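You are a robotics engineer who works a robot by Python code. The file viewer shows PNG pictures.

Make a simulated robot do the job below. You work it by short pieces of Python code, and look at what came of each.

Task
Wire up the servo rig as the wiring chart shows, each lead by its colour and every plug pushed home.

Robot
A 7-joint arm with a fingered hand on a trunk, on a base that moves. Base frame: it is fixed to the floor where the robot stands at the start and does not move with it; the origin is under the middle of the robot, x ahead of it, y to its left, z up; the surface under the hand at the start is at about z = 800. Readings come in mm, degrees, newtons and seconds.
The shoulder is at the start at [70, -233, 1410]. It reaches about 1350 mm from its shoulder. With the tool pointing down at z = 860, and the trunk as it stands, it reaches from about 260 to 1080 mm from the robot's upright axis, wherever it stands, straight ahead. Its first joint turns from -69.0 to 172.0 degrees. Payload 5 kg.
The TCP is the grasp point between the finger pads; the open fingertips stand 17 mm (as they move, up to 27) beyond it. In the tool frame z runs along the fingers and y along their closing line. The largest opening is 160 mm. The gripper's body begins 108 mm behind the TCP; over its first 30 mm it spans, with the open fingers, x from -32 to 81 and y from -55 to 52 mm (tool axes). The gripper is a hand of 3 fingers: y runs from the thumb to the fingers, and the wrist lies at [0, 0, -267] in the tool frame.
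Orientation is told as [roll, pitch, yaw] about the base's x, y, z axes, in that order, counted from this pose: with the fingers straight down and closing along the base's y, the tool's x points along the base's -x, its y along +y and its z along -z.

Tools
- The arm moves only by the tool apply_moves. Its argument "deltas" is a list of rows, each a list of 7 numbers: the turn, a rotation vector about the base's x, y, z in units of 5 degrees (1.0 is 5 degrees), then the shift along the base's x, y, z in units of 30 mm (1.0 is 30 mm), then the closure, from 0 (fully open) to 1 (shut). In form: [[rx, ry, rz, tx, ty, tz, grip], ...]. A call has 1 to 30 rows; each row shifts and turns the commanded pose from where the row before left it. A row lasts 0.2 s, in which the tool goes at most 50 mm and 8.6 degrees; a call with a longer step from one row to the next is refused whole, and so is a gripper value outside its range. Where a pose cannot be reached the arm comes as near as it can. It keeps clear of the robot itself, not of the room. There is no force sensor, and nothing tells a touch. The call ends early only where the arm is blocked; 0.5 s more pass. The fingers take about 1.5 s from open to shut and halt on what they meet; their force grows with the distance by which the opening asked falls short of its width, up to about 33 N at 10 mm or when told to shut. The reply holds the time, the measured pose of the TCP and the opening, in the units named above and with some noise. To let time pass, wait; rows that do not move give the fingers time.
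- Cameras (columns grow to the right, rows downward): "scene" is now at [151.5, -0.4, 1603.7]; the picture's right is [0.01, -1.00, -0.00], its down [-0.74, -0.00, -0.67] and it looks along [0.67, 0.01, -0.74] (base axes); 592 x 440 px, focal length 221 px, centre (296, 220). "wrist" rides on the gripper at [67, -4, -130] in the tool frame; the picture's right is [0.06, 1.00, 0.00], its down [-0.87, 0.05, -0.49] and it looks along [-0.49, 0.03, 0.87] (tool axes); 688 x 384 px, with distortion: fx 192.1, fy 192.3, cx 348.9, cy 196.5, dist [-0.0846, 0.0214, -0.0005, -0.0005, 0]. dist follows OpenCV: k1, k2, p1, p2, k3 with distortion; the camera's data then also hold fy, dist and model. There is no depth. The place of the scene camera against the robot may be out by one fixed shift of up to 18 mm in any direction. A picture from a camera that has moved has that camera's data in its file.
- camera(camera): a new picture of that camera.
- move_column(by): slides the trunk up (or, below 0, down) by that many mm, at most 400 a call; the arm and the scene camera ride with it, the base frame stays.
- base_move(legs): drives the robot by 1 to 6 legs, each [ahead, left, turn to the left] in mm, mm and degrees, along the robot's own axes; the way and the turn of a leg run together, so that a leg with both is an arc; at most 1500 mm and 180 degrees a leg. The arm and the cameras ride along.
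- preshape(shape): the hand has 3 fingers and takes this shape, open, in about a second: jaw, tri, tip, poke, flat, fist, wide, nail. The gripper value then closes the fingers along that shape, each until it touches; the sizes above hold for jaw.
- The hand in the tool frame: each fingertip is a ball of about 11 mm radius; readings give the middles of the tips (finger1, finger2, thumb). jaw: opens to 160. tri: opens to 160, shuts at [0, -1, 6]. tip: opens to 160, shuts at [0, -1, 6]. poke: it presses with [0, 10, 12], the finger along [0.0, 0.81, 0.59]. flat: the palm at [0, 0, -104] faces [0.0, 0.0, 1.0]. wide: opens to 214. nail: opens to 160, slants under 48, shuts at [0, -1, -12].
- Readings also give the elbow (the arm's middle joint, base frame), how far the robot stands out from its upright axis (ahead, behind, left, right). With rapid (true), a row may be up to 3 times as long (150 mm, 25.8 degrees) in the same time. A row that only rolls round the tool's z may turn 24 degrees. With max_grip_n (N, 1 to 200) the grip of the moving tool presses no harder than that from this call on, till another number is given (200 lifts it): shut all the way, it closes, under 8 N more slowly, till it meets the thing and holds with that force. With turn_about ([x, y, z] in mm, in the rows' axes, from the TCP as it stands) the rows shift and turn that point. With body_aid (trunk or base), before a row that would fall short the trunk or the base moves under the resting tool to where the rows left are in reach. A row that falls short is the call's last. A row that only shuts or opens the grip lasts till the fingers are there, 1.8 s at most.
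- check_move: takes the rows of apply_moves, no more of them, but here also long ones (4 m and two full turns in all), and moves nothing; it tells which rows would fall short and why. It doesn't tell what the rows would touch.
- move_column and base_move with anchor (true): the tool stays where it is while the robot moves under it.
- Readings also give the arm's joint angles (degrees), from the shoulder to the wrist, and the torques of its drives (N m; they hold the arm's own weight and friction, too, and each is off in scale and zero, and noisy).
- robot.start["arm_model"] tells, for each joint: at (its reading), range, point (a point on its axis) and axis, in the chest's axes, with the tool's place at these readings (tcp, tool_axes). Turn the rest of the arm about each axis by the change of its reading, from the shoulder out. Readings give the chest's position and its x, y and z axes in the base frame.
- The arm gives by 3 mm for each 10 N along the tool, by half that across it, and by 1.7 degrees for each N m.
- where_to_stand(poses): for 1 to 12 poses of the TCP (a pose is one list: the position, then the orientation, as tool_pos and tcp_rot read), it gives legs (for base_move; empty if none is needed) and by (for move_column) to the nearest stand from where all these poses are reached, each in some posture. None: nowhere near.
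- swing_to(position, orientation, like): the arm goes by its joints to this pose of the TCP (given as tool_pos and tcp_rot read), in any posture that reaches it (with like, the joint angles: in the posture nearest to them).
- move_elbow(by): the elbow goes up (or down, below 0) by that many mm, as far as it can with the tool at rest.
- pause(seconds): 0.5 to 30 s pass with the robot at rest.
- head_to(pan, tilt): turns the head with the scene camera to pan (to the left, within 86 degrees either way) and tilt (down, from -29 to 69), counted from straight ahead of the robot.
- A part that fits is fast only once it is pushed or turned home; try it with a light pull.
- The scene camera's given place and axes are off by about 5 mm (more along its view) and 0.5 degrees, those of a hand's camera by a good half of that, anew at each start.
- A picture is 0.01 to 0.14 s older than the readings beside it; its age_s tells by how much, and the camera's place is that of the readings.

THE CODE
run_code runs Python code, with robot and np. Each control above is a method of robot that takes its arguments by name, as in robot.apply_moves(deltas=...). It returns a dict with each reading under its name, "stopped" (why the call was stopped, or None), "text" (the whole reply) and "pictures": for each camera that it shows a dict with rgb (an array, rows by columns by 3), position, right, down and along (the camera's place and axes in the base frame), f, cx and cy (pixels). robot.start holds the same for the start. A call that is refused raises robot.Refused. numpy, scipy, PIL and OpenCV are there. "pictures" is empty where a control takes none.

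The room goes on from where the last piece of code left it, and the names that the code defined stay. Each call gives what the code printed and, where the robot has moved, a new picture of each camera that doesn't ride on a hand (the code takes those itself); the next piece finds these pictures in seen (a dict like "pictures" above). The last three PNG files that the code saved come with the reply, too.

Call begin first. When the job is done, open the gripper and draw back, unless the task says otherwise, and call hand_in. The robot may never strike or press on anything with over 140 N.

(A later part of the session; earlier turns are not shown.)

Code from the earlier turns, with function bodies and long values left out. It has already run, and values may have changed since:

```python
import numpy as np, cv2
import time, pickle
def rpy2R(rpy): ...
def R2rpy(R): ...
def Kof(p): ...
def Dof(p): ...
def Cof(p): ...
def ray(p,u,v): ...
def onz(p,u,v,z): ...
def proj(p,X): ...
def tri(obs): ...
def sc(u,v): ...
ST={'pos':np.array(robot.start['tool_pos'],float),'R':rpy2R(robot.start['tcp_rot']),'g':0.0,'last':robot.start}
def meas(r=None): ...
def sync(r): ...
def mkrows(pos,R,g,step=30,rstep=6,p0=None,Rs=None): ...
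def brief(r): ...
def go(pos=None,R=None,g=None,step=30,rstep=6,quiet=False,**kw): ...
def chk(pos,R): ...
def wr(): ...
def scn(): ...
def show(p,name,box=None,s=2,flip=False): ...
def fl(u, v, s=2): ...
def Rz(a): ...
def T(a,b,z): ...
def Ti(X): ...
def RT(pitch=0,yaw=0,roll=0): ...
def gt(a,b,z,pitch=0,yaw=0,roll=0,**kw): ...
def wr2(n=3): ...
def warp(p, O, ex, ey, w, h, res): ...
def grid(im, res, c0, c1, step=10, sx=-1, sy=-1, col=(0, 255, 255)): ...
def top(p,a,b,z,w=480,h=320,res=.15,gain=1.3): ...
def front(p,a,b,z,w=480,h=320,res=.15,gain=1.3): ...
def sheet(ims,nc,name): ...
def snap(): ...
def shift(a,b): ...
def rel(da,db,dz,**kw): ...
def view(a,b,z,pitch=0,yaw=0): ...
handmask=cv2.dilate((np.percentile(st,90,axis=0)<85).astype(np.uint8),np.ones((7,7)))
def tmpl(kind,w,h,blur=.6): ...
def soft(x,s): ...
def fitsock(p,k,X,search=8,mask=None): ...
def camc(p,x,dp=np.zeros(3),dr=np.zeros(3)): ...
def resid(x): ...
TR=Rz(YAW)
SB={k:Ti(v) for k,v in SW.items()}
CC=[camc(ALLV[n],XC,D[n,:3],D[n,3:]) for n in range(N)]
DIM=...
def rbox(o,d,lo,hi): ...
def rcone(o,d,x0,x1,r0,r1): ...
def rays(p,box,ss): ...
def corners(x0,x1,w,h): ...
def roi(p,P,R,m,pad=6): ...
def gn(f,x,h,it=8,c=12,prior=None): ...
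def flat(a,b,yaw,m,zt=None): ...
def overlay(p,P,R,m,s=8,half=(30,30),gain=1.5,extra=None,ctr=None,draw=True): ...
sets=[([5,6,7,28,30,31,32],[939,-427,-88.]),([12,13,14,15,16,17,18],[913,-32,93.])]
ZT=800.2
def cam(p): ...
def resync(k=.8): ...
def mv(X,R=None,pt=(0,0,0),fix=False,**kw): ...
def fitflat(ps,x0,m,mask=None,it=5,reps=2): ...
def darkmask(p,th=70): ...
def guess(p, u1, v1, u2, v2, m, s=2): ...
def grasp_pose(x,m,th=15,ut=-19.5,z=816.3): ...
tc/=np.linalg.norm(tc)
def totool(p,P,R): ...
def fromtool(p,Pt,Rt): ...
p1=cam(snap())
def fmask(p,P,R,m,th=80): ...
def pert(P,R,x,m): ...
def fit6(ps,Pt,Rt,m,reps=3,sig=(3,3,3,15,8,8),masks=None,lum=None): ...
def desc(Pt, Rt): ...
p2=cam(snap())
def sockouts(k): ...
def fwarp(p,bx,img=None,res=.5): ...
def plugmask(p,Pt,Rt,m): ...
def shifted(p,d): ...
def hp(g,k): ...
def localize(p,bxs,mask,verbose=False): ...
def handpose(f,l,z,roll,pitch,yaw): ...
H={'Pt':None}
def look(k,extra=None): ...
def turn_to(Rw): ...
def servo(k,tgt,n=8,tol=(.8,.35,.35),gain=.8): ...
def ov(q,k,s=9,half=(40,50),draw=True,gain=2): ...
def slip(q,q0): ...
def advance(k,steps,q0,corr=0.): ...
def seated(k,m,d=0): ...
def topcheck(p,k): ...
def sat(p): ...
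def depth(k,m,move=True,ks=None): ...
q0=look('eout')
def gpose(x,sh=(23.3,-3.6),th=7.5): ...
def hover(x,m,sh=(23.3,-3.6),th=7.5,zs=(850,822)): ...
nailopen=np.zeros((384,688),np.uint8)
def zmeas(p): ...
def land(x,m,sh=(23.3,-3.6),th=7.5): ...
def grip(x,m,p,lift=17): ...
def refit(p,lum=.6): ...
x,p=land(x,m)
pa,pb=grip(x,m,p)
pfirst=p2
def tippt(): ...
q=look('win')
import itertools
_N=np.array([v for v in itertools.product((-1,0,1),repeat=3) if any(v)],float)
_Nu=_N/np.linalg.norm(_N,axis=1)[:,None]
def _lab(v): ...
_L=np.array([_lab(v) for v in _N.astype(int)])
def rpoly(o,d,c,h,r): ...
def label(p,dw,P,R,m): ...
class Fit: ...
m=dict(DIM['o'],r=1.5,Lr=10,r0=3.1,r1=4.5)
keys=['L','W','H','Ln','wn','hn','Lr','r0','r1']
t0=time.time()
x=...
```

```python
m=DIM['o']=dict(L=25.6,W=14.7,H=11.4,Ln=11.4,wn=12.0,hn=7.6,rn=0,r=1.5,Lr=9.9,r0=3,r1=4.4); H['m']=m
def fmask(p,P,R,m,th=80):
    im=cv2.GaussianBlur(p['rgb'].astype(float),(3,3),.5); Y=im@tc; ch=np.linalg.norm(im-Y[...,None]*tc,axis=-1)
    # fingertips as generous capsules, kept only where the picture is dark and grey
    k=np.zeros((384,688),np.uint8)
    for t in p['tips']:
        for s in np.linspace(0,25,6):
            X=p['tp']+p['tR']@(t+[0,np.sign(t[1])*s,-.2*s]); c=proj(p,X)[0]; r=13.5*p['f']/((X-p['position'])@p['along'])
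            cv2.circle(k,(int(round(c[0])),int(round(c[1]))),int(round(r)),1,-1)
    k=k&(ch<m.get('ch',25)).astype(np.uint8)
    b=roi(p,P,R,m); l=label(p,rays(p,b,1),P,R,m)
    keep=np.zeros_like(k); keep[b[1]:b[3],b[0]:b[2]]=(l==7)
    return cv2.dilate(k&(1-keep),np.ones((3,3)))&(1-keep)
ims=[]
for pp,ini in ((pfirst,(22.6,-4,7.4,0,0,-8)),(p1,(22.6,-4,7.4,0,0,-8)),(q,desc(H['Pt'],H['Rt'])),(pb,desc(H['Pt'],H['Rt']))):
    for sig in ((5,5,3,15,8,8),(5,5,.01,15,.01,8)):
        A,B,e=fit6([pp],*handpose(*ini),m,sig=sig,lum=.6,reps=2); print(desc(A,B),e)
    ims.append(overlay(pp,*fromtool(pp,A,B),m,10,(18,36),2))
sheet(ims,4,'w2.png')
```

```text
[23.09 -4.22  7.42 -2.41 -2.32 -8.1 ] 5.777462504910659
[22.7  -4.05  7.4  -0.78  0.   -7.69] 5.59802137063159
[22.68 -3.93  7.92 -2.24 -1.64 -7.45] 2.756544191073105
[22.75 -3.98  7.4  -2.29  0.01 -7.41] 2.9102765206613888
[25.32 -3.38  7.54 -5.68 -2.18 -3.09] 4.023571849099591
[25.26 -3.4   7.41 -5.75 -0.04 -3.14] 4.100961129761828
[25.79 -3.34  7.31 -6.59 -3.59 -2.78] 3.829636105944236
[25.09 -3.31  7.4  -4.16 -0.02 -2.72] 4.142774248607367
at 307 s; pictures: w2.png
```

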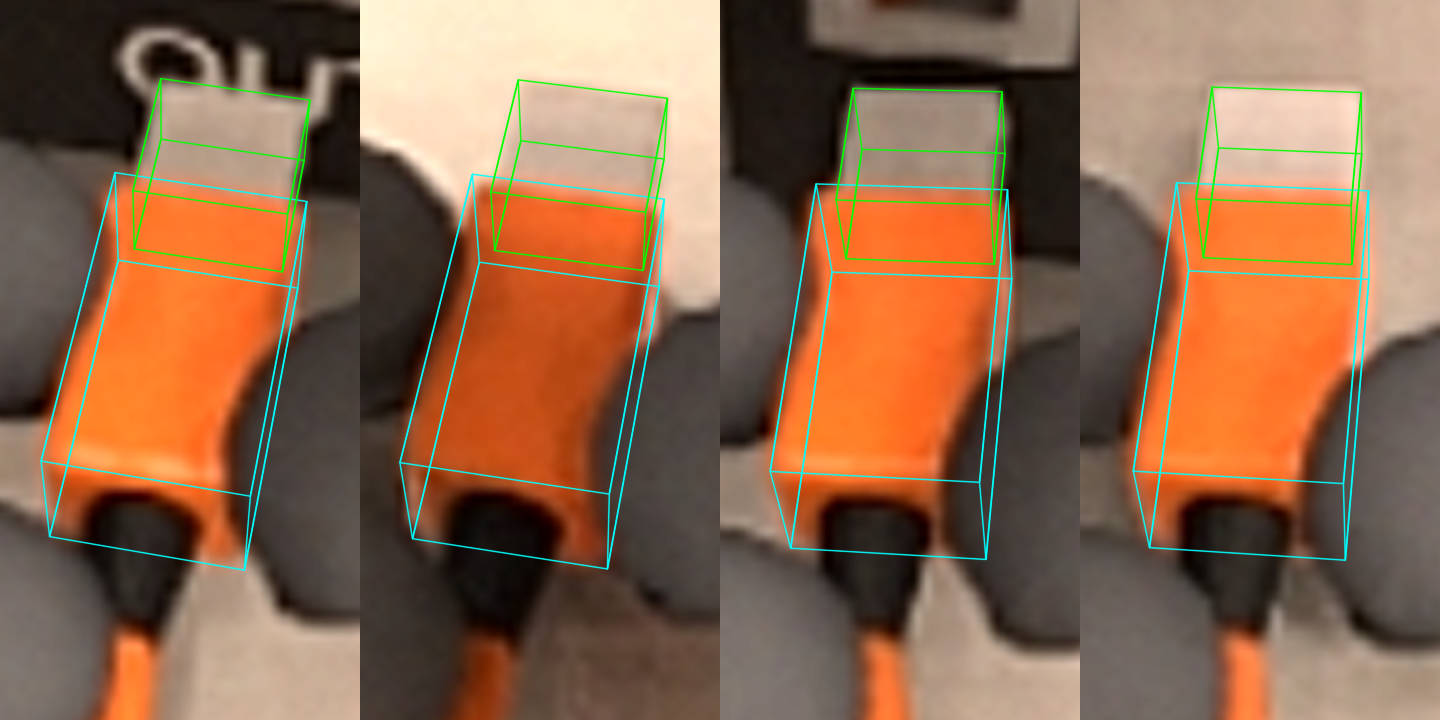

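```python
H['Pt'],H['Rt']=handpose(25.3,-3.4,7.5,-5.5,-.5,-3.1)
turn_to(TR@H['Rt'].T)
def cmdtip(k): return Ti(ST['pos']+ST['R']@tippt())-SB[k]
def start(k,n=3,dz=0,dy=0):
    global q0
    q0=servo(k,[-2.8,dy,dz]); ST['off']=cmdtip(k)-q0['tip']; print('off',ST['off'])
    im0=ov(q0,k,6,(38,45)); im1=ov(q0,k,6,(38,45),draw=False)
    q,ims=advance(k,[2]*n,q0); sheet([im0,im1]+ims,3,'w2.png'); return q
q=start('win',4)
```

```text
servo 2 tip [-2.59  0.13 -0.3 ] ang [-0.33 -0.21 -0.1 ] gap 5.2
off [-0.16 -0.26  0.12]
cmd [-0.76 -0.13 -0.18] tip [-1.25  0.23  0.14] ang [-0.3  -0.29 -0.13] slip [0.01 0.02] gap 5.2 
cmd [ 1.24 -0.13 -0.18] tip [ 0.8  -0.27 -0.36] ang [-0.34 -0.23 -0.02] slip [0.05 0.13] gap 5.2 
cmd [ 3.24 -0.13 -0.18] tip [ 2.18 -0.01  0.18] ang [-0.31 -0.26 -0.08] slip [0.03 0.38] gap 5.1 
cmd [ 5.24 -0.13 -0.18] tip [ 3.12  0.07 -0.13] ang [-0.31 -0.18 -0.01] slip [-0.32  0.62] gap 4.5
at 313 s; pictures: scene, w2.png
```

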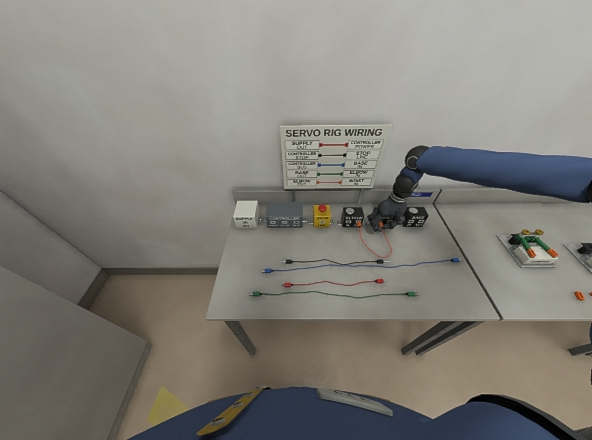

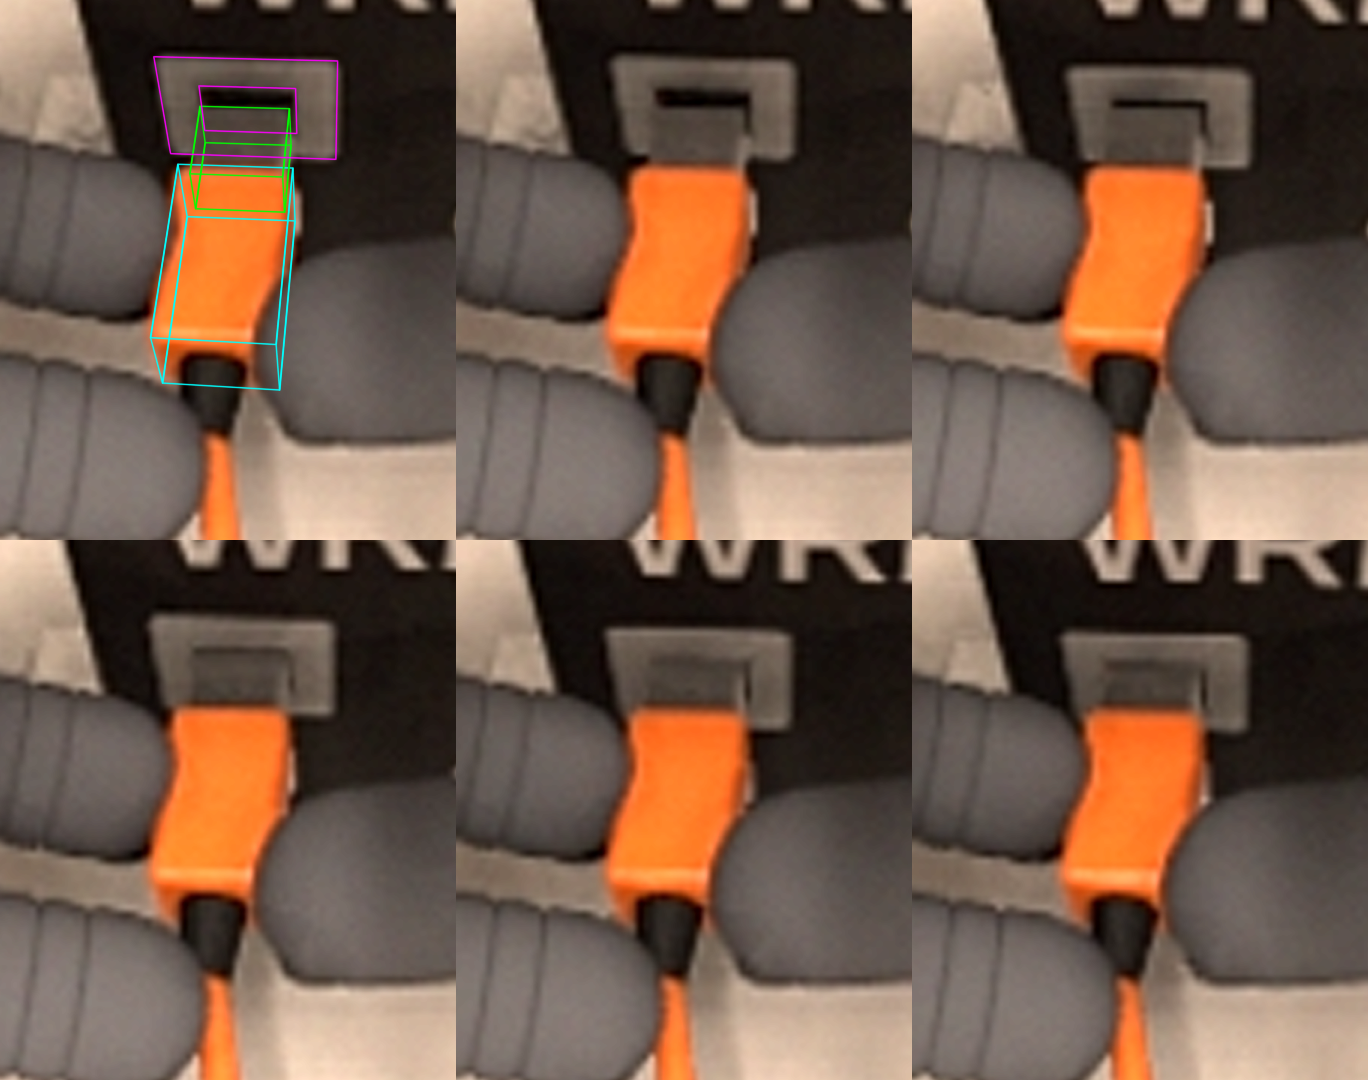

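```python
q,ims=advance('win',[(1,-.4,-.7),2,2],q0)
sheet(ims,3,'w2.png')
```

```text
cmd [ 6.24 -0.53 -0.88] tip [4.84 0.16 0.2 ] ang [-0.24 -0.36 -0.09] slip [-0.29  0.61] gap 4.4 
cmd [ 8.24 -0.53 -0.88] tip [ 6.14 -0.35 -0.35] ang [-0.28 -0.42 -0.08] slip [-0.34  0.82] gap 4.5 
cmd [10.24 -0.53 -0.88] tip [ 7.13 -1.11 -0.38] ang [-0.34 -0.35 -0.07] slip [-0.3   0.93] gap 4.5
at 315 s; pictures: scene, w2.png
```

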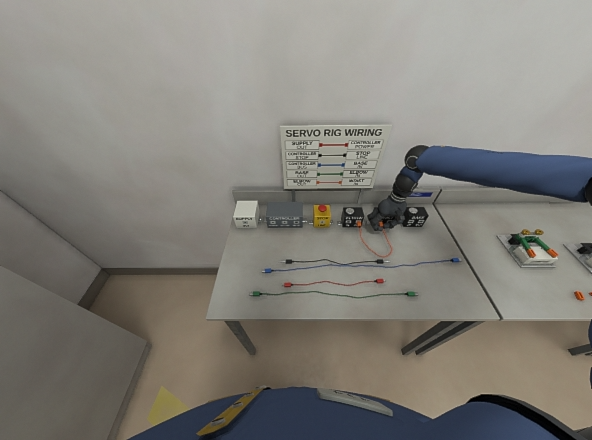

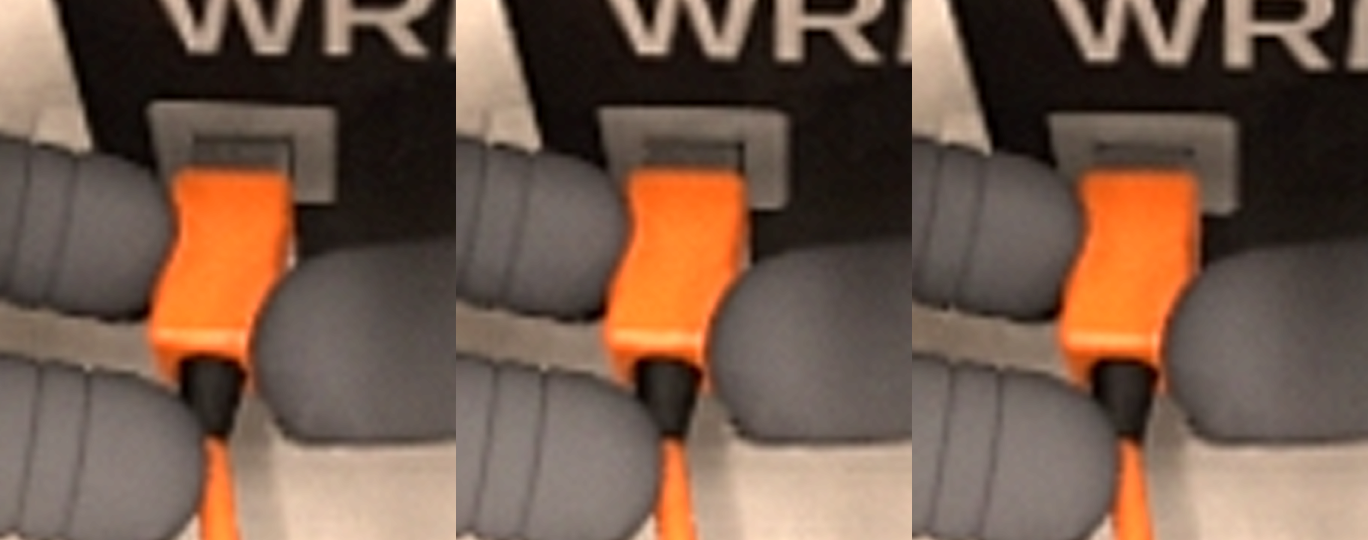

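```python
q,ims=advance('win',[(2,.3,.2),2,2,1.5],q0)
sheet(ims,3,'w2.png'); print(ST['last']['joint torques'])
```

```text
cmd [12.24 -0.23 -0.68] tip [ 8.31 -0.67 -0.42] ang [-0.33 -0.4  -0.08] slip [-0.3   1.07] gap 4.5 
cmd [14.24 -0.23 -0.68] tip [11.82 -0.61 -0.99] ang [-0.33 -0.33 -0.15] slip [-0.31  0.99] gap 4.5 
cmd [16.24 -0.23 -0.68] tip [12.16 -0.44 -0.71] ang [-0.35 -0.31 -0.16] slip [-0.28  1.21] gap 4.7 
cmd [17.74 -0.23 -0.68] tip [12.35 -0.38 -0.88] ang [-0.4  -0.31 -0.13] slip [-0.24  1.41] gap 4.8 
[79.24, 1.85, 21.2, -5.65, 4.91, -2.72, -0.44]
at 317 s; pictures: scene, w2.png
```

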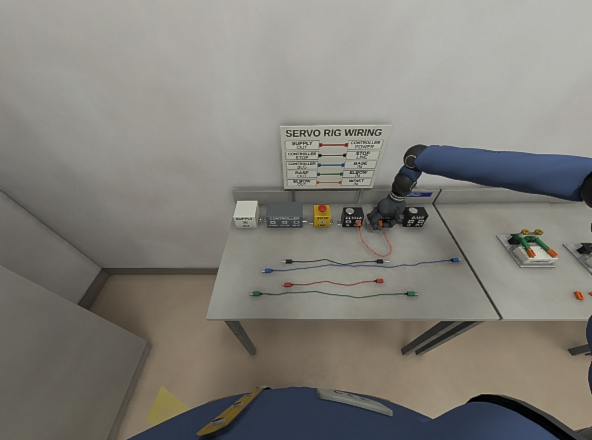

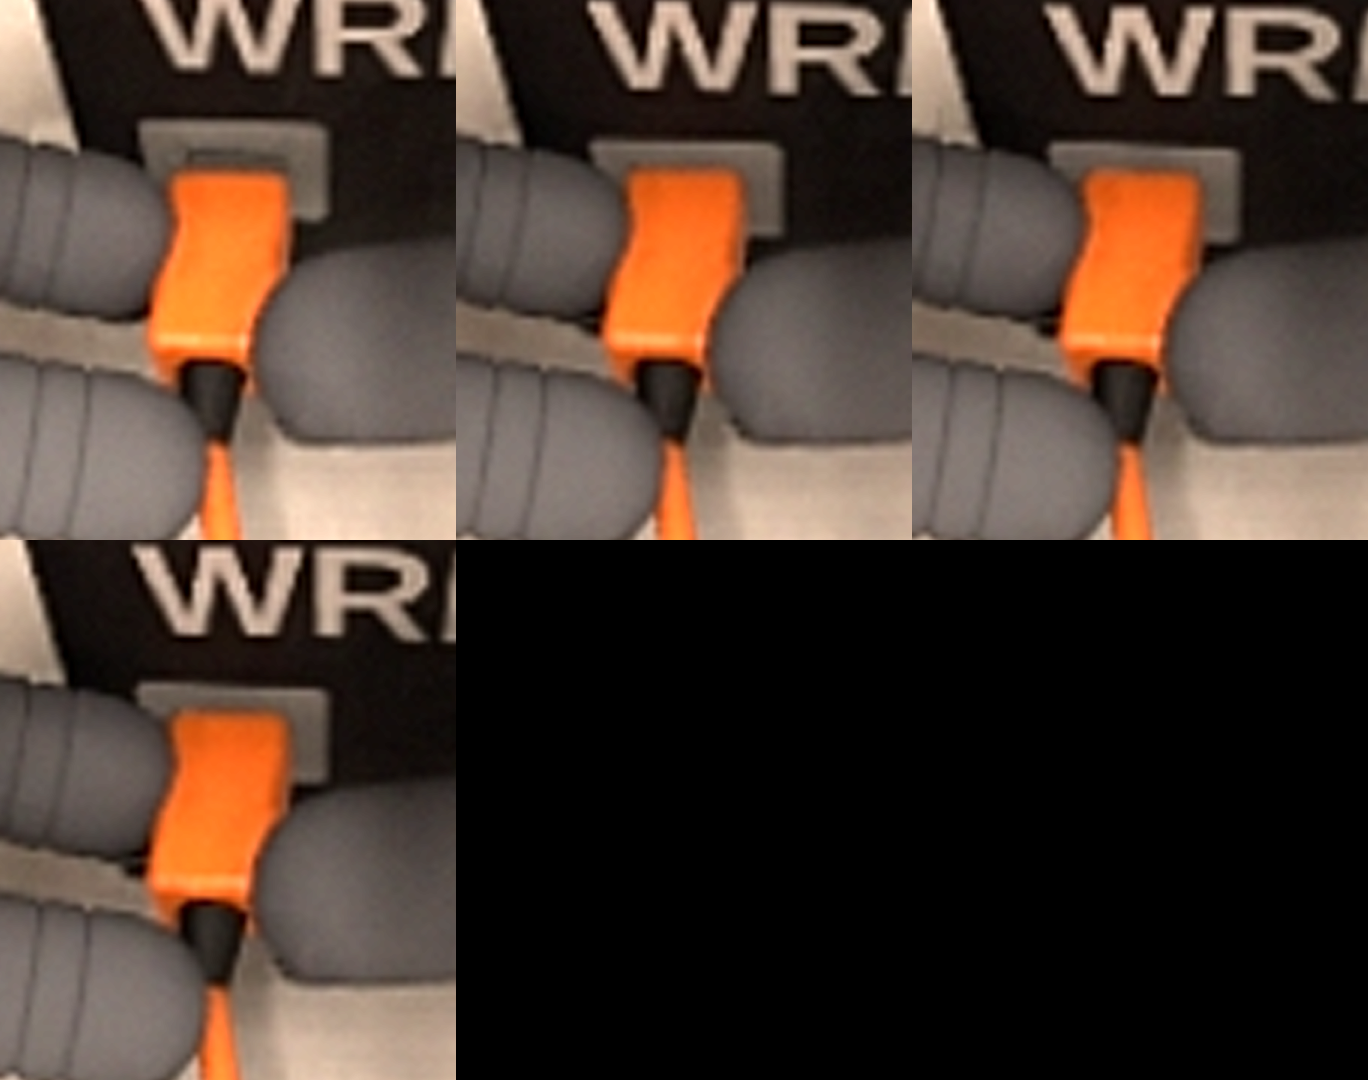

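```python
def release(k,back,pull=1.8,gap=28):
    q,ims=advance(k,[-back,-pull,pull],q0)
    go(g=1-gap/160,quiet=True); rel(-4,0,6,quiet=True,step=4); rel(-6,0,70,quiet=True,step=15)
    return ims
ims=release('win',6.2)
q,i1,i2=depth('win',m); q,i3,i4=depth('eout',m); sheet([i2,i1,i4],3,'w2.png')
mv([800,-320,880],RT(0,-30)); mv([800,-310,870],RT(0,-80),fix=True); pk1=cam(snap()); show(pk1,'w.png',flip=True)
```

```text
cmd [11.54 -0.23 -0.68] tip [11.25 -0.37  0.07] ang [-0.29 -0.37 -0.22] slip [-0.2   0.73] gap 4.8 
cmd [ 9.74 -0.23 -0.68] tip [10.93 -0.09  0.03] ang [-0.27 -0.29 -0.19] slip [0.06 0.49] gap 4.8 
cmd [11.54 -0.23 -0.68] tip [11.43  0.18 -0.31] ang [-0.23 -0.17 -0.13] slip [0.07 0.74] gap 4.5 
pt [ 975.46 -354.87  904.6 ] rot [-0.    0.4  -0.06] gap 27.8 q [89.0, 46.4, -106.5, 86.7, -73.0, 0.1, 40.8] 
win shoulder [-0.84  0.38 -0.25] 4.172326408180419
pt [ 975.75 -256.26  905.5 ] rot [-0.3   0.2  -0.06] gap 27.7 q [89.6, 40.1, -106.2, 89.4, -73.9, -0.4, 49.6] 
eout shoulder [-0.64  0.13  0.36] 3.5888277079609967
pt [ 802.07 -316.99  881.1 ] rot [ -0.2    0.1  -29.96] gap 27.7 q [86.2, 55.6, -107.4, 112.3, -72.0, -10.1, 86.0] 
pt [ 799.55 -310.    870.8 ] rot [ -0.1    0.1  -80.36] gap 27.7 q [83.7, 55.4, -104.6, 112.2, -73.0, -10.8, 136.3]
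at 330 s; pictures: scene, w2.png, w.png
```

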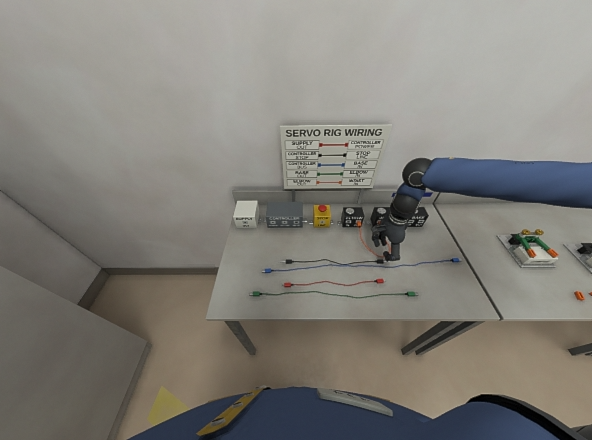

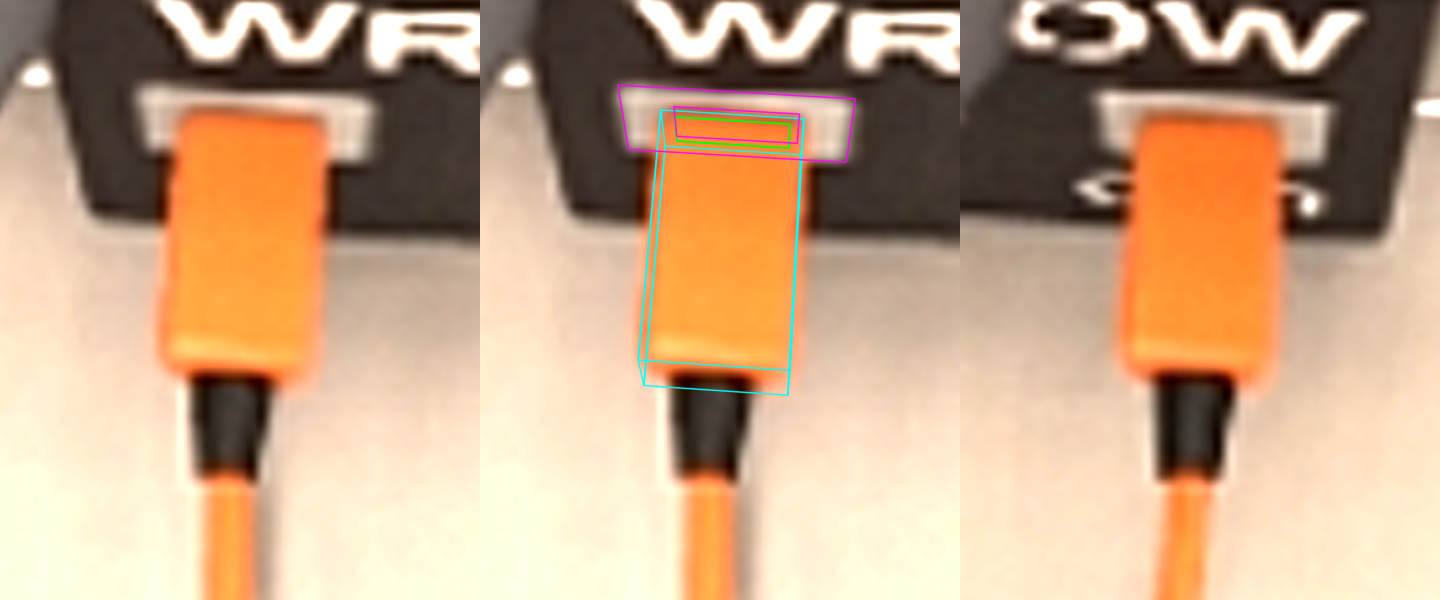

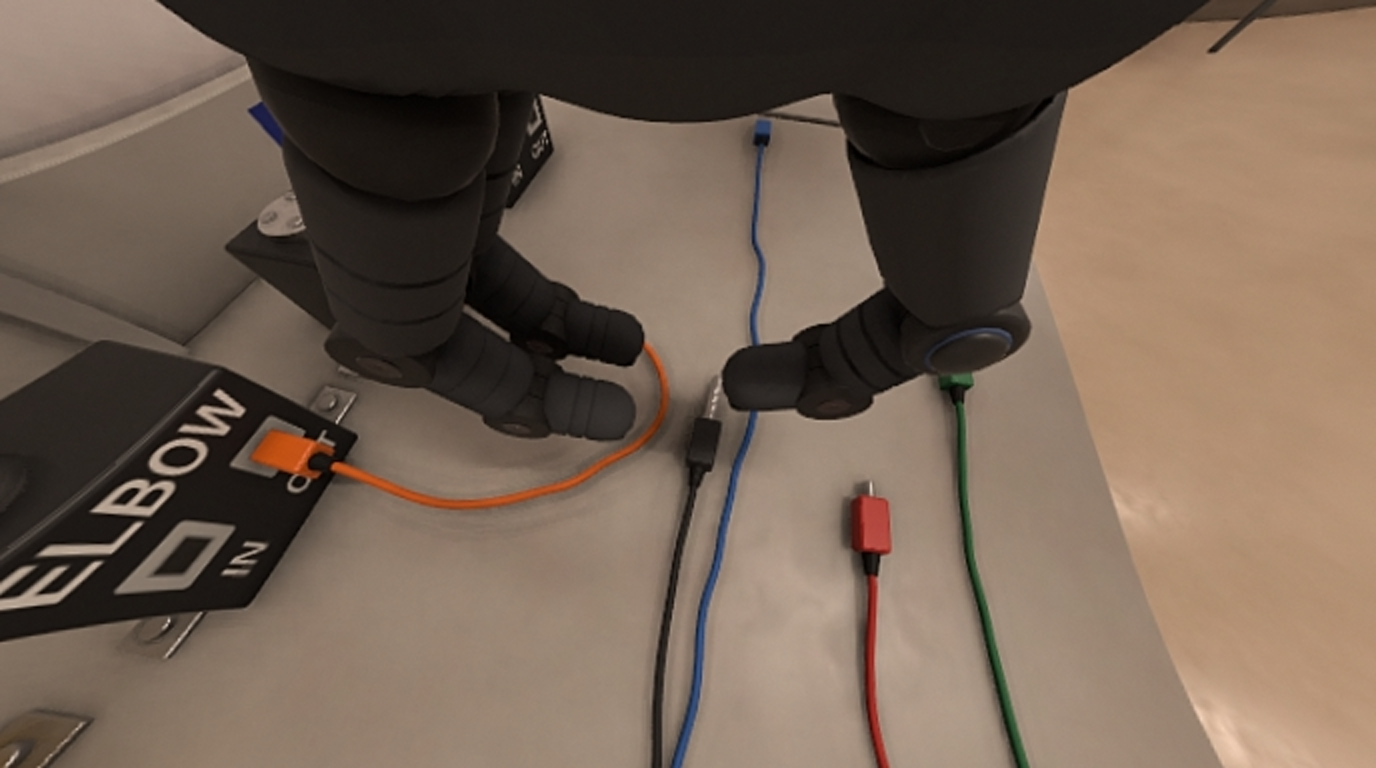

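```python
mv([780,-150,900],RT(0,0)); mv([720,80,900],RT(0,60)); mv([700,100,900],RT(0,95),fix=True)
p=cam(snap()); show(p,'w.png',flip=True)
```

```text
pt [ 780.81 -149.17  899.3 ] rot [ 0.1  -0.3   0.14] gap 27.7 q [91.5, 40.0, -111.5, 117.9, -71.2, -8.8, 76.6] 
pt [720.9   79.89 900.7 ] rot [ 0.1   0.   59.74] gap 27.7 q [89.2, 15.3, -110.7, 114.8, -71.3, -9.4, 38.7] 
pt [699.34 100.08 899.5 ] rot [ 0.    0.1  94.94] gap 27.7 q [90.9, 12.0, -112.9, 115.8, -69.2, -9.0, 7.4]
at 338 s; pictures: scene, w.png
```

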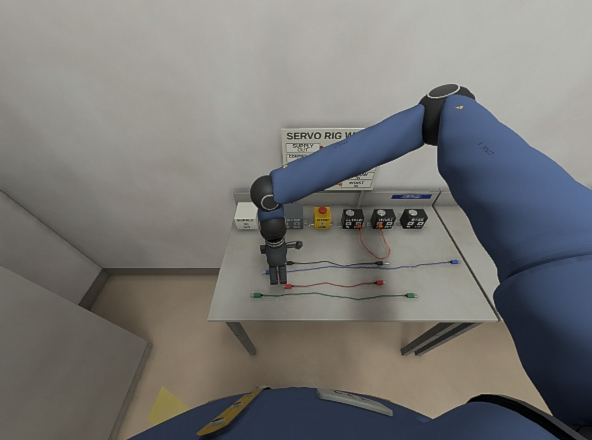

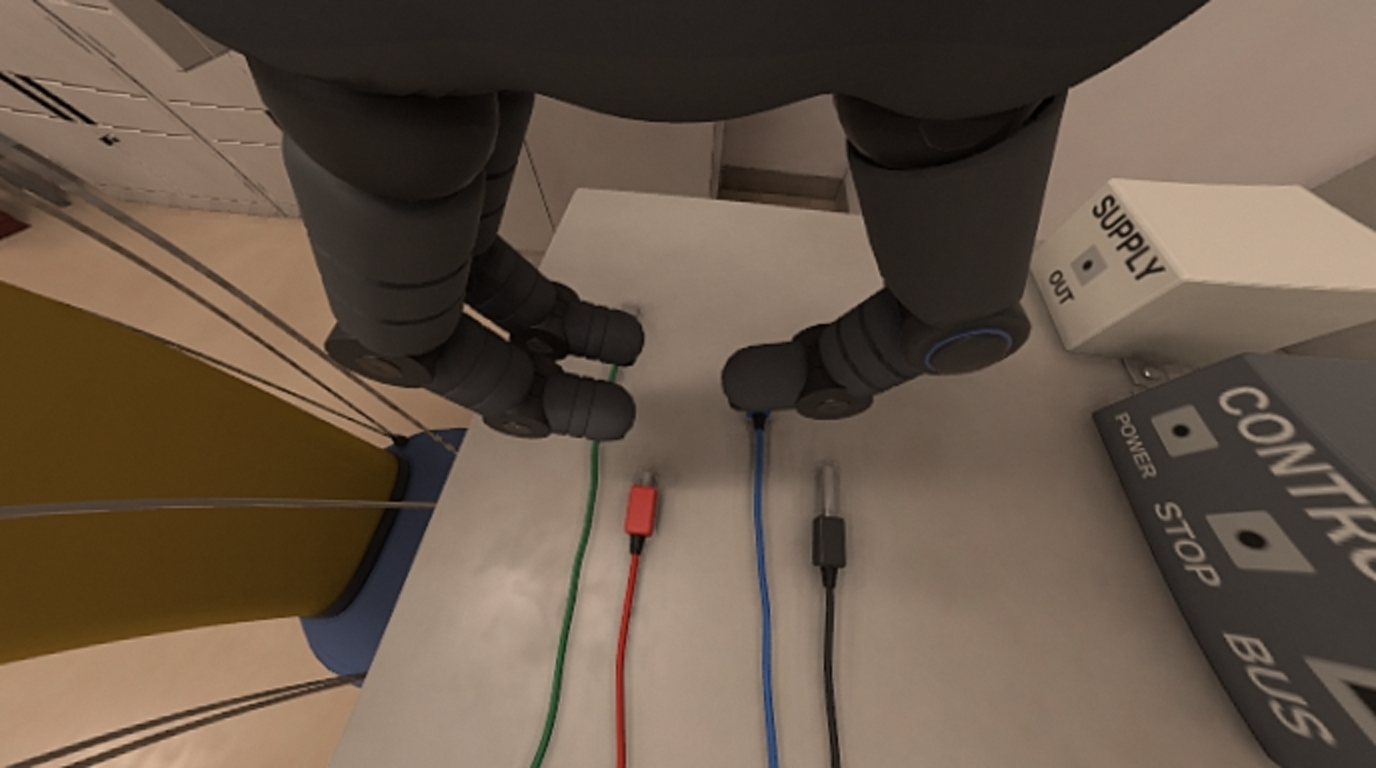

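```python
pL=p
DIM['g']=dict(DIM['o'],ch=14,cw=1.5); DIM['b']=dict(DIM['o'],ch=20)
r=robot.preshape(shape='tip'); ST['g']=0; ST['last']=r
go(g=1-27/160,max_grip_n=200)
mv([640,170,865],RT(0,95),fix=True)
p=cam(snap()); show(p,'w.png',flip=True)
```

```text
t=342.2 pos=[674.7, 209.9, 899.6] rot=[0.0, 0.1, 104.1] gap=27.6 q=[90.9, 12.0, -112.9, 115.8, -69.3, -9.0, 7.4] stopped=None
pt [640.61 169.91 865.2 ] rot [ 0.    0.1  94.94] gap 27.7 q [86.5, 3.2, -113.0, 114.1, -70.3, -12.6, 14.9]
at 344 s; pictures: scene, w.png
```

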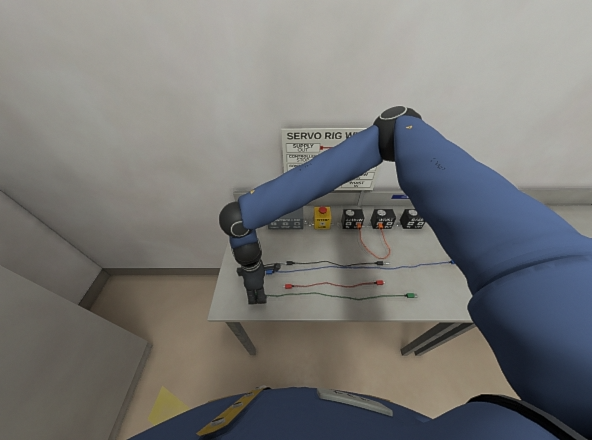

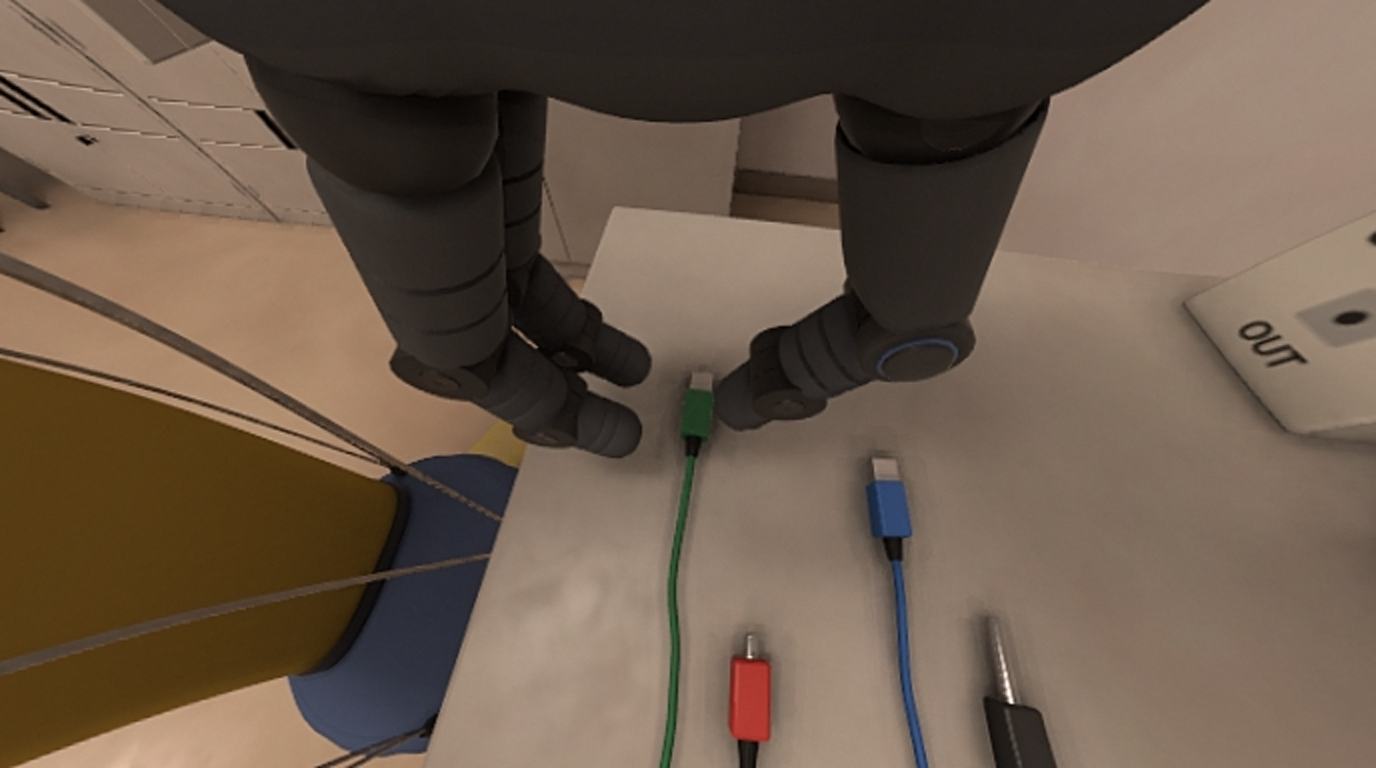

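```python
m=DIM['g']
tipopen=np.zeros((384,688),np.uint8)
for poly in [[(240,0),(1150,0),(1075,90),(830,100),(690,130),(540,100),(240,60)],[(240,40),(550,90),(545,255),(600,305),(655,345),(650,378),(646,440),(620,462),(520,445),(385,375),(300,160)],[(828,90),(1055,90),(980,345),(930,385),(815,420),(735,435),(713,410),(718,375),(750,335),(845,288)]]:
    cv2.fillPoly(tipopen,[np.array([fl(u,v) for u,v in poly]).round().astype(np.int32)],1)
x,e=fitflat([p],guess(p,697,412,691,460,m),m,tipopen,reps=3); print(x,e)
sh=(22.3,-2.2); th=4
def land2(x,m,sh,th,roll,zc,mask,press=2.5,pitch=0):
    G,y=gpose(x,sh,th); mv([G[0],G[1],zc+22],RT(pitch,y,roll),step=20,fix=True)
    p=cam(snap()); x,e=fitflat([p],x,m,mask,reps=2)
    G,y=gpose(x,sh,th); mv([G[0],G[1],zc+5],RT(pitch,y,roll),step=6)
    for i in range(4):
        p=cam(snap()); x,e=fitflat([p],x,m,mask,reps=1); G,y=gpose(x,sh,th)
        d=G-Ti(p['tp'])[:2]; print(' err',d,zmeas(p),desc(*totool(p,*flat(*x,m))))
        if np.abs(d).max()<.8 or i==3: break
        rel(d[0]*.7,d[1]*.7,0,quiet=True)
    rel(0,0,zc-press-zmeas(p),quiet=True,step=3)
    p=cam(snap()); x,e=fitflat([p],x,m,mask,reps=1); print(' down',zmeas(p),desc(*totool(p,*flat(*x,m))),ST['last']['fingertips'])
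    return x,p
x,p=land2(x,m,sh,th,4,817.2,tipopen,3)
ims=[overlay(p,*flat(*x,m),m,7,(33,40),2)]
go(g=1,max_grip_n=5,quiet=True); r=robot.pause(seconds=1.5); ST['last']=r
pa=cam(snap()); print(' shut',zmeas(pa),r['finger_gap'],r['fingertips']); ims.append(overlay(pa,*flat(*x,m),m,7,(33,40),2,draw=False))
Pt,Rt=totool(p,*flat(*x,m))
for dz in (4,4,6):
    r=rel(0,0,dz,quiet=True,step=2); pb=cam(snap()); print(zmeas(pb),r['finger_gap'],r['fingertips']); ims.append(overlay(pb,*fromtool(pb,Pt,Rt),m,7,(33,40),2,draw=False))
sheet(ims,3,'w2.png')
```

```text
[648.37 199.14  89.66] 1.7289528847959217
pt [646.78 177.43 839.3 ] rot [ 3.8   0.2  93.94] gap 27.7 q [84.3, 3.4, -113.1, 109.3, -69.1, -9.4, 11.1] 
pt [648.85 177.7  822.8 ] rot [ 4.   -0.1  93.74] gap 27.7 q [82.9, 3.3, -113.9, 108.1, -68.3, -10.4, 10.1] 
 err [-0.11 -0.01] 822.5988455655986 [ 22.27  -3.29 -16.33  -3.97  -0.24  -4.17]
 down 819.236164391218 [ 22.33  -1.19 -13.89  -3.23  -0.07  -4.13] [[15.3, 24.1, 6.3], [-15.0, 22.9, 6.2], [0.2, -22.5, 3.6]]
 shut 819.1915745383195 10.3 [[15.0, 8.8, 5.5], [-15.2, 11.0, 6.1], [0.2, -21.5, 5.0]]
820.1441234690824 9.2 [[15.0, 8.8, 5.5], [-15.2, 11.0, 6.1], [-0.5, -20.3, 5.3]]
822.4375520430585 8.0 [[15.0, 8.8, 5.5], [-15.2, 11.0, 6.1], [-0.5, -20.3, 5.3]]
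827.5468717702736 8.0 [[15.0, 8.8, 5.5], [-15.2, 11.0, 6.1], [0.1, -19.5, 4.6]]
at 353 s; pictures: scene, w2.png
```

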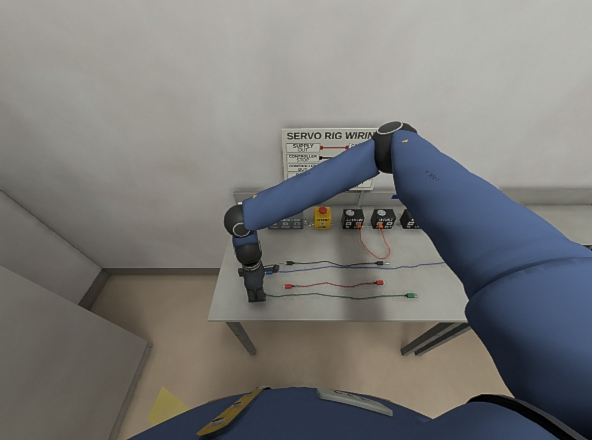

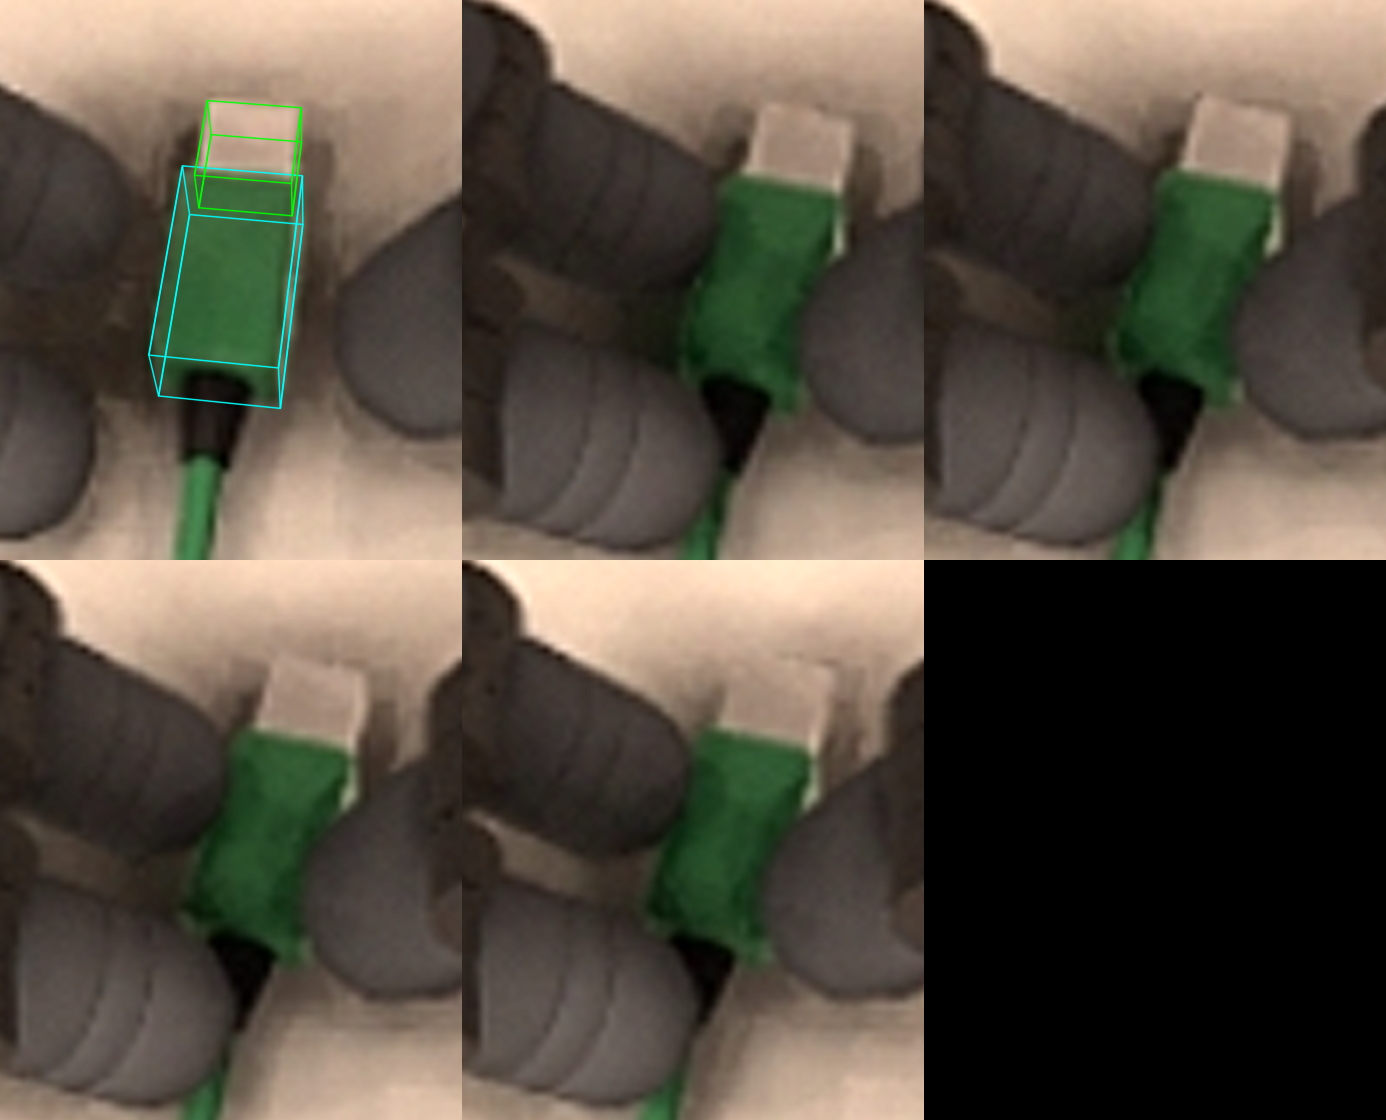

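```python
H['m']=m; H['Pt'],H['Rt']=handpose(22,-7,-13.5,0,0,-11)
def fitin(p,sig=(5,5,2,15,5,8),lum=.6,reps=3):
    H['Pt'],H['Rt'],e=fit6([p],H['Pt'],H['Rt'],H['m'],sig=sig,lum=lum,reps=reps); print(' in hand',desc(H['Pt'],H['Rt']),e)
fitin(pb); ims=[overlay(pb,*fromtool(pb,H['Pt'],H['Rt']),m,7,(33,40),2)]; q0=pb
c=Ti(ST['pos'])
for d,y in (((0,0,8),93),((10,-20,12),65),((20,-30,15),45),((0,-5,8),93)):
    r=mv(c+d,RT(0,y,4),step=8,rstep=4); r=robot.pause(seconds=1); ST['last']=r; pc=cam(snap()); print(slip(pc,q0),r['fingertips'])
    ims.append(overlay(pc,*fromtool(pc,H['Pt'],H['Rt']),m,7,(33,40),2,draw=False))
sheet(ims,3,'w2.png')
```

```text
in hand [ 22.19  -8.3  -13.2   -2.65  -4.36 -13.05] 3.036433430553849
pt [648.76 176.5  836.  ] rot [ 3.9  -0.2  93.34] gap 7.7 q [83.6, 3.7, -113.0, 109.0, -69.0, -9.8, 11.2] 
[-0.45 -0.67] [[15.1, 8.0, 5.2], [-15.2, 11.0, 6.1], [0.1, -19.5, 4.6]]
pt [658.05 158.09 839.  ] rot [ 4.1  -0.1  65.24] gap 7.7 q [81.6, 8.0, -110.0, 110.6, -70.6, -12.2, 36.3] 
[-0.99  0.21] [[15.1, 8.0, 5.2], [-15.2, 11.0, 6.1], [0.1, -19.5, 4.6]]
pt [668.67 147.36 843.  ] rot [ 3.9  -0.1  45.44] gap 7.7 q [80.6, 10.4, -108.5, 111.5, -71.2, -14.0, 54.6] 
[-1.2  -0.01] [[15.1, 8.0, 5.2], [-15.2, 11.0, 6.1], [0.1, -19.5, 4.6]]
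pt [648.6  172.37 837.  ] rot [ 3.9   0.3  93.14] gap 7.7 q [83.3, 4.2, -112.6, 109.4, -69.7, -10.1, 11.3] 
[-0.34 -1.31] [[15.1, 8.0, 5.2], [-15.2, 11.0, 6.1], [0.1, -19.5, 4.6]]
at 368 s; pictures: scene, w2.png
```

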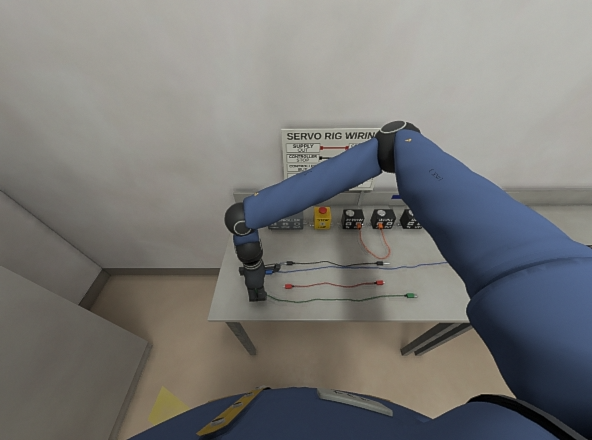

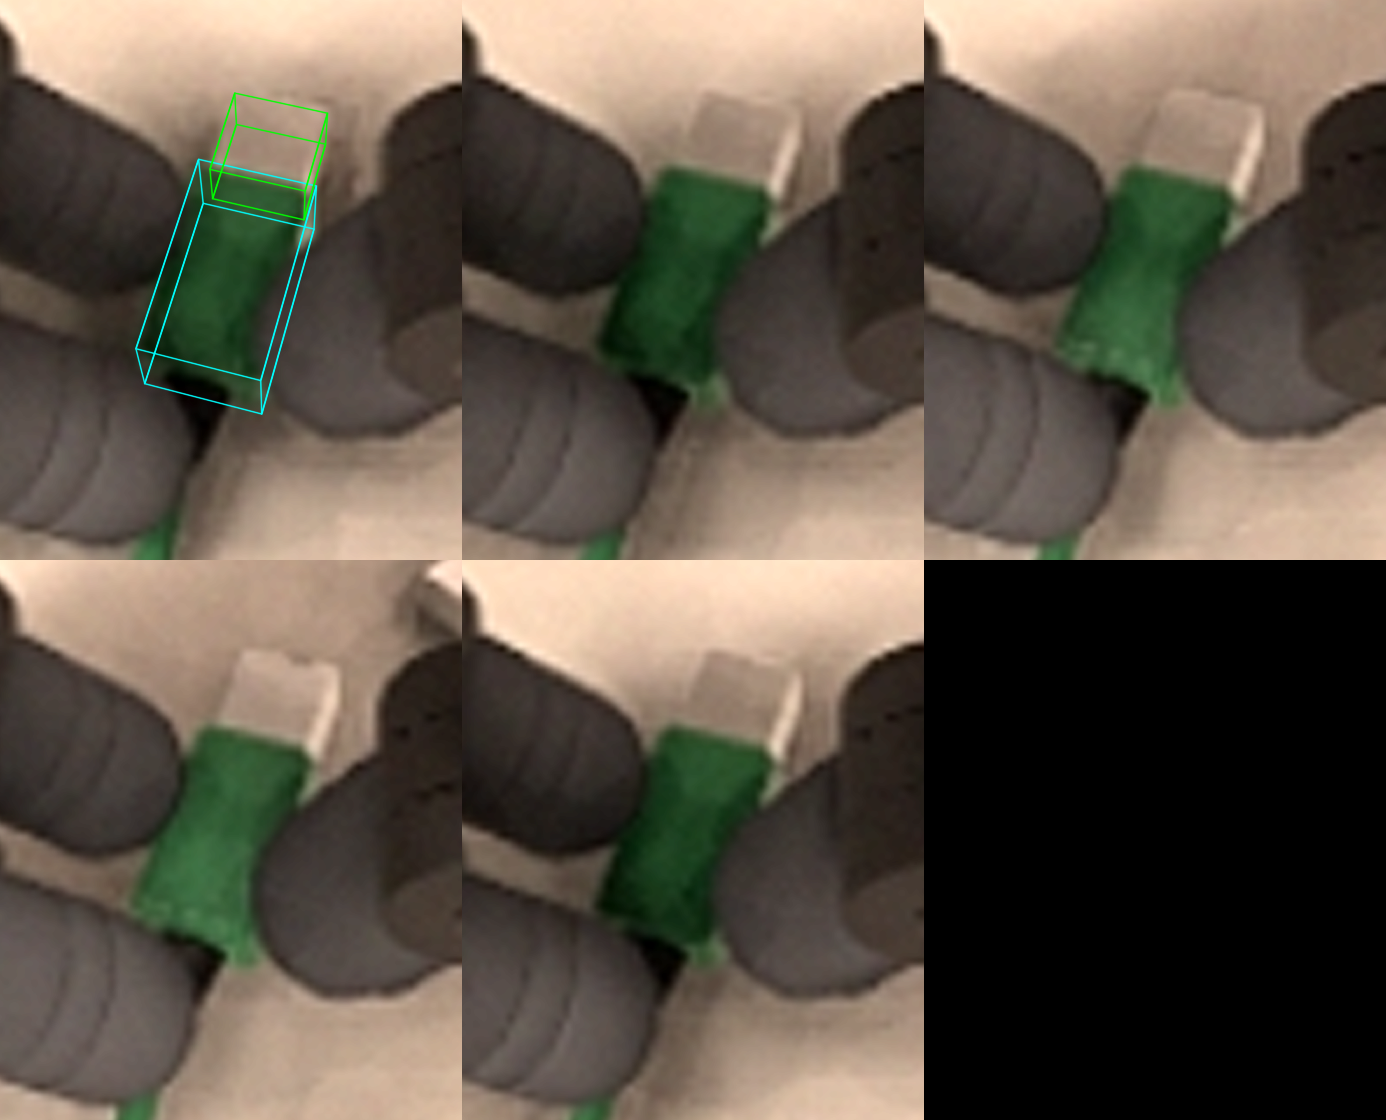

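```python
mv([648,176,823],RT(0,98,3),step=4); p=cam(snap()); rel(0,0,819.3-zmeas(p),quiet=True,step=2)
go(g=1-27/160,quiet=True); rel(0,0,60,quiet=True,step=15)
pg=cam(snap())
r=robot.preshape(shape='nail'); ST['g']=0; ST['last']=r
go(g=1-27/160,max_grip_n=200,quiet=True)
mk=DIM['k']=dict(L=25.6,W=14,H=13,Ln=30,wn=0,hn=0,rn=3.15,r=1.5,Lr=9.9,r0=3,r1=4.4,lum=1,cw=0)
xk=guess(pL,829,540,829,590,mk); print(xk)
PK=[]
for d,yw,z in (((0,-50),95,870),((-30,-20),60,860),((0,10),20,860),((0,10),120,870)):
    mv([xk[0]+d[0],xk[1]+d[1],z],RT(0,yw)); PK.append(cam(snap()))
sheet([overlay(pp,*flat(*xk,mk),mk,6,(55,45),1.5) for pp in PK],2,'w2.png'); show(pg,'w.png',flip=True,s=1)
```

```text
pt [649.08 177.26 823.2 ] rot [ 3.    0.   98.14] gap 7.6 q [83.3, 2.9, -114.3, 108.4, -68.3, -11.2, 6.5] 
[786.29  79.93  91.05]
pt [787.08  31.74 871.1 ] rot [ 0.2   0.1  95.24] gap 28.1 q [88.8, 19.7, -113.2, 108.2, -68.0, -8.3, -7.8] 
pt [756.01  60.15 859.8 ] rot [ 0.1   0.1  60.24] gap 28.1 q [84.5, 17.9, -109.3, 109.2, -72.0, -11.9, 30.5] 
pt [786.36  90.71 860.9 ] rot [ 0.3   0.3  20.24] gap 28.1 q [86.8, 14.3, -110.8, 104.3, -69.8, -8.1, 69.2] 
pt [785.85  90.08 870.6 ] rot [ -0.5   -0.1  120.24] gap 28.1 q [95.7, 10.5, -122.0, 106.3, -58.7, -3.5, -26.5]
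at 385 s; pictures: scene, w2.png, w.png
```

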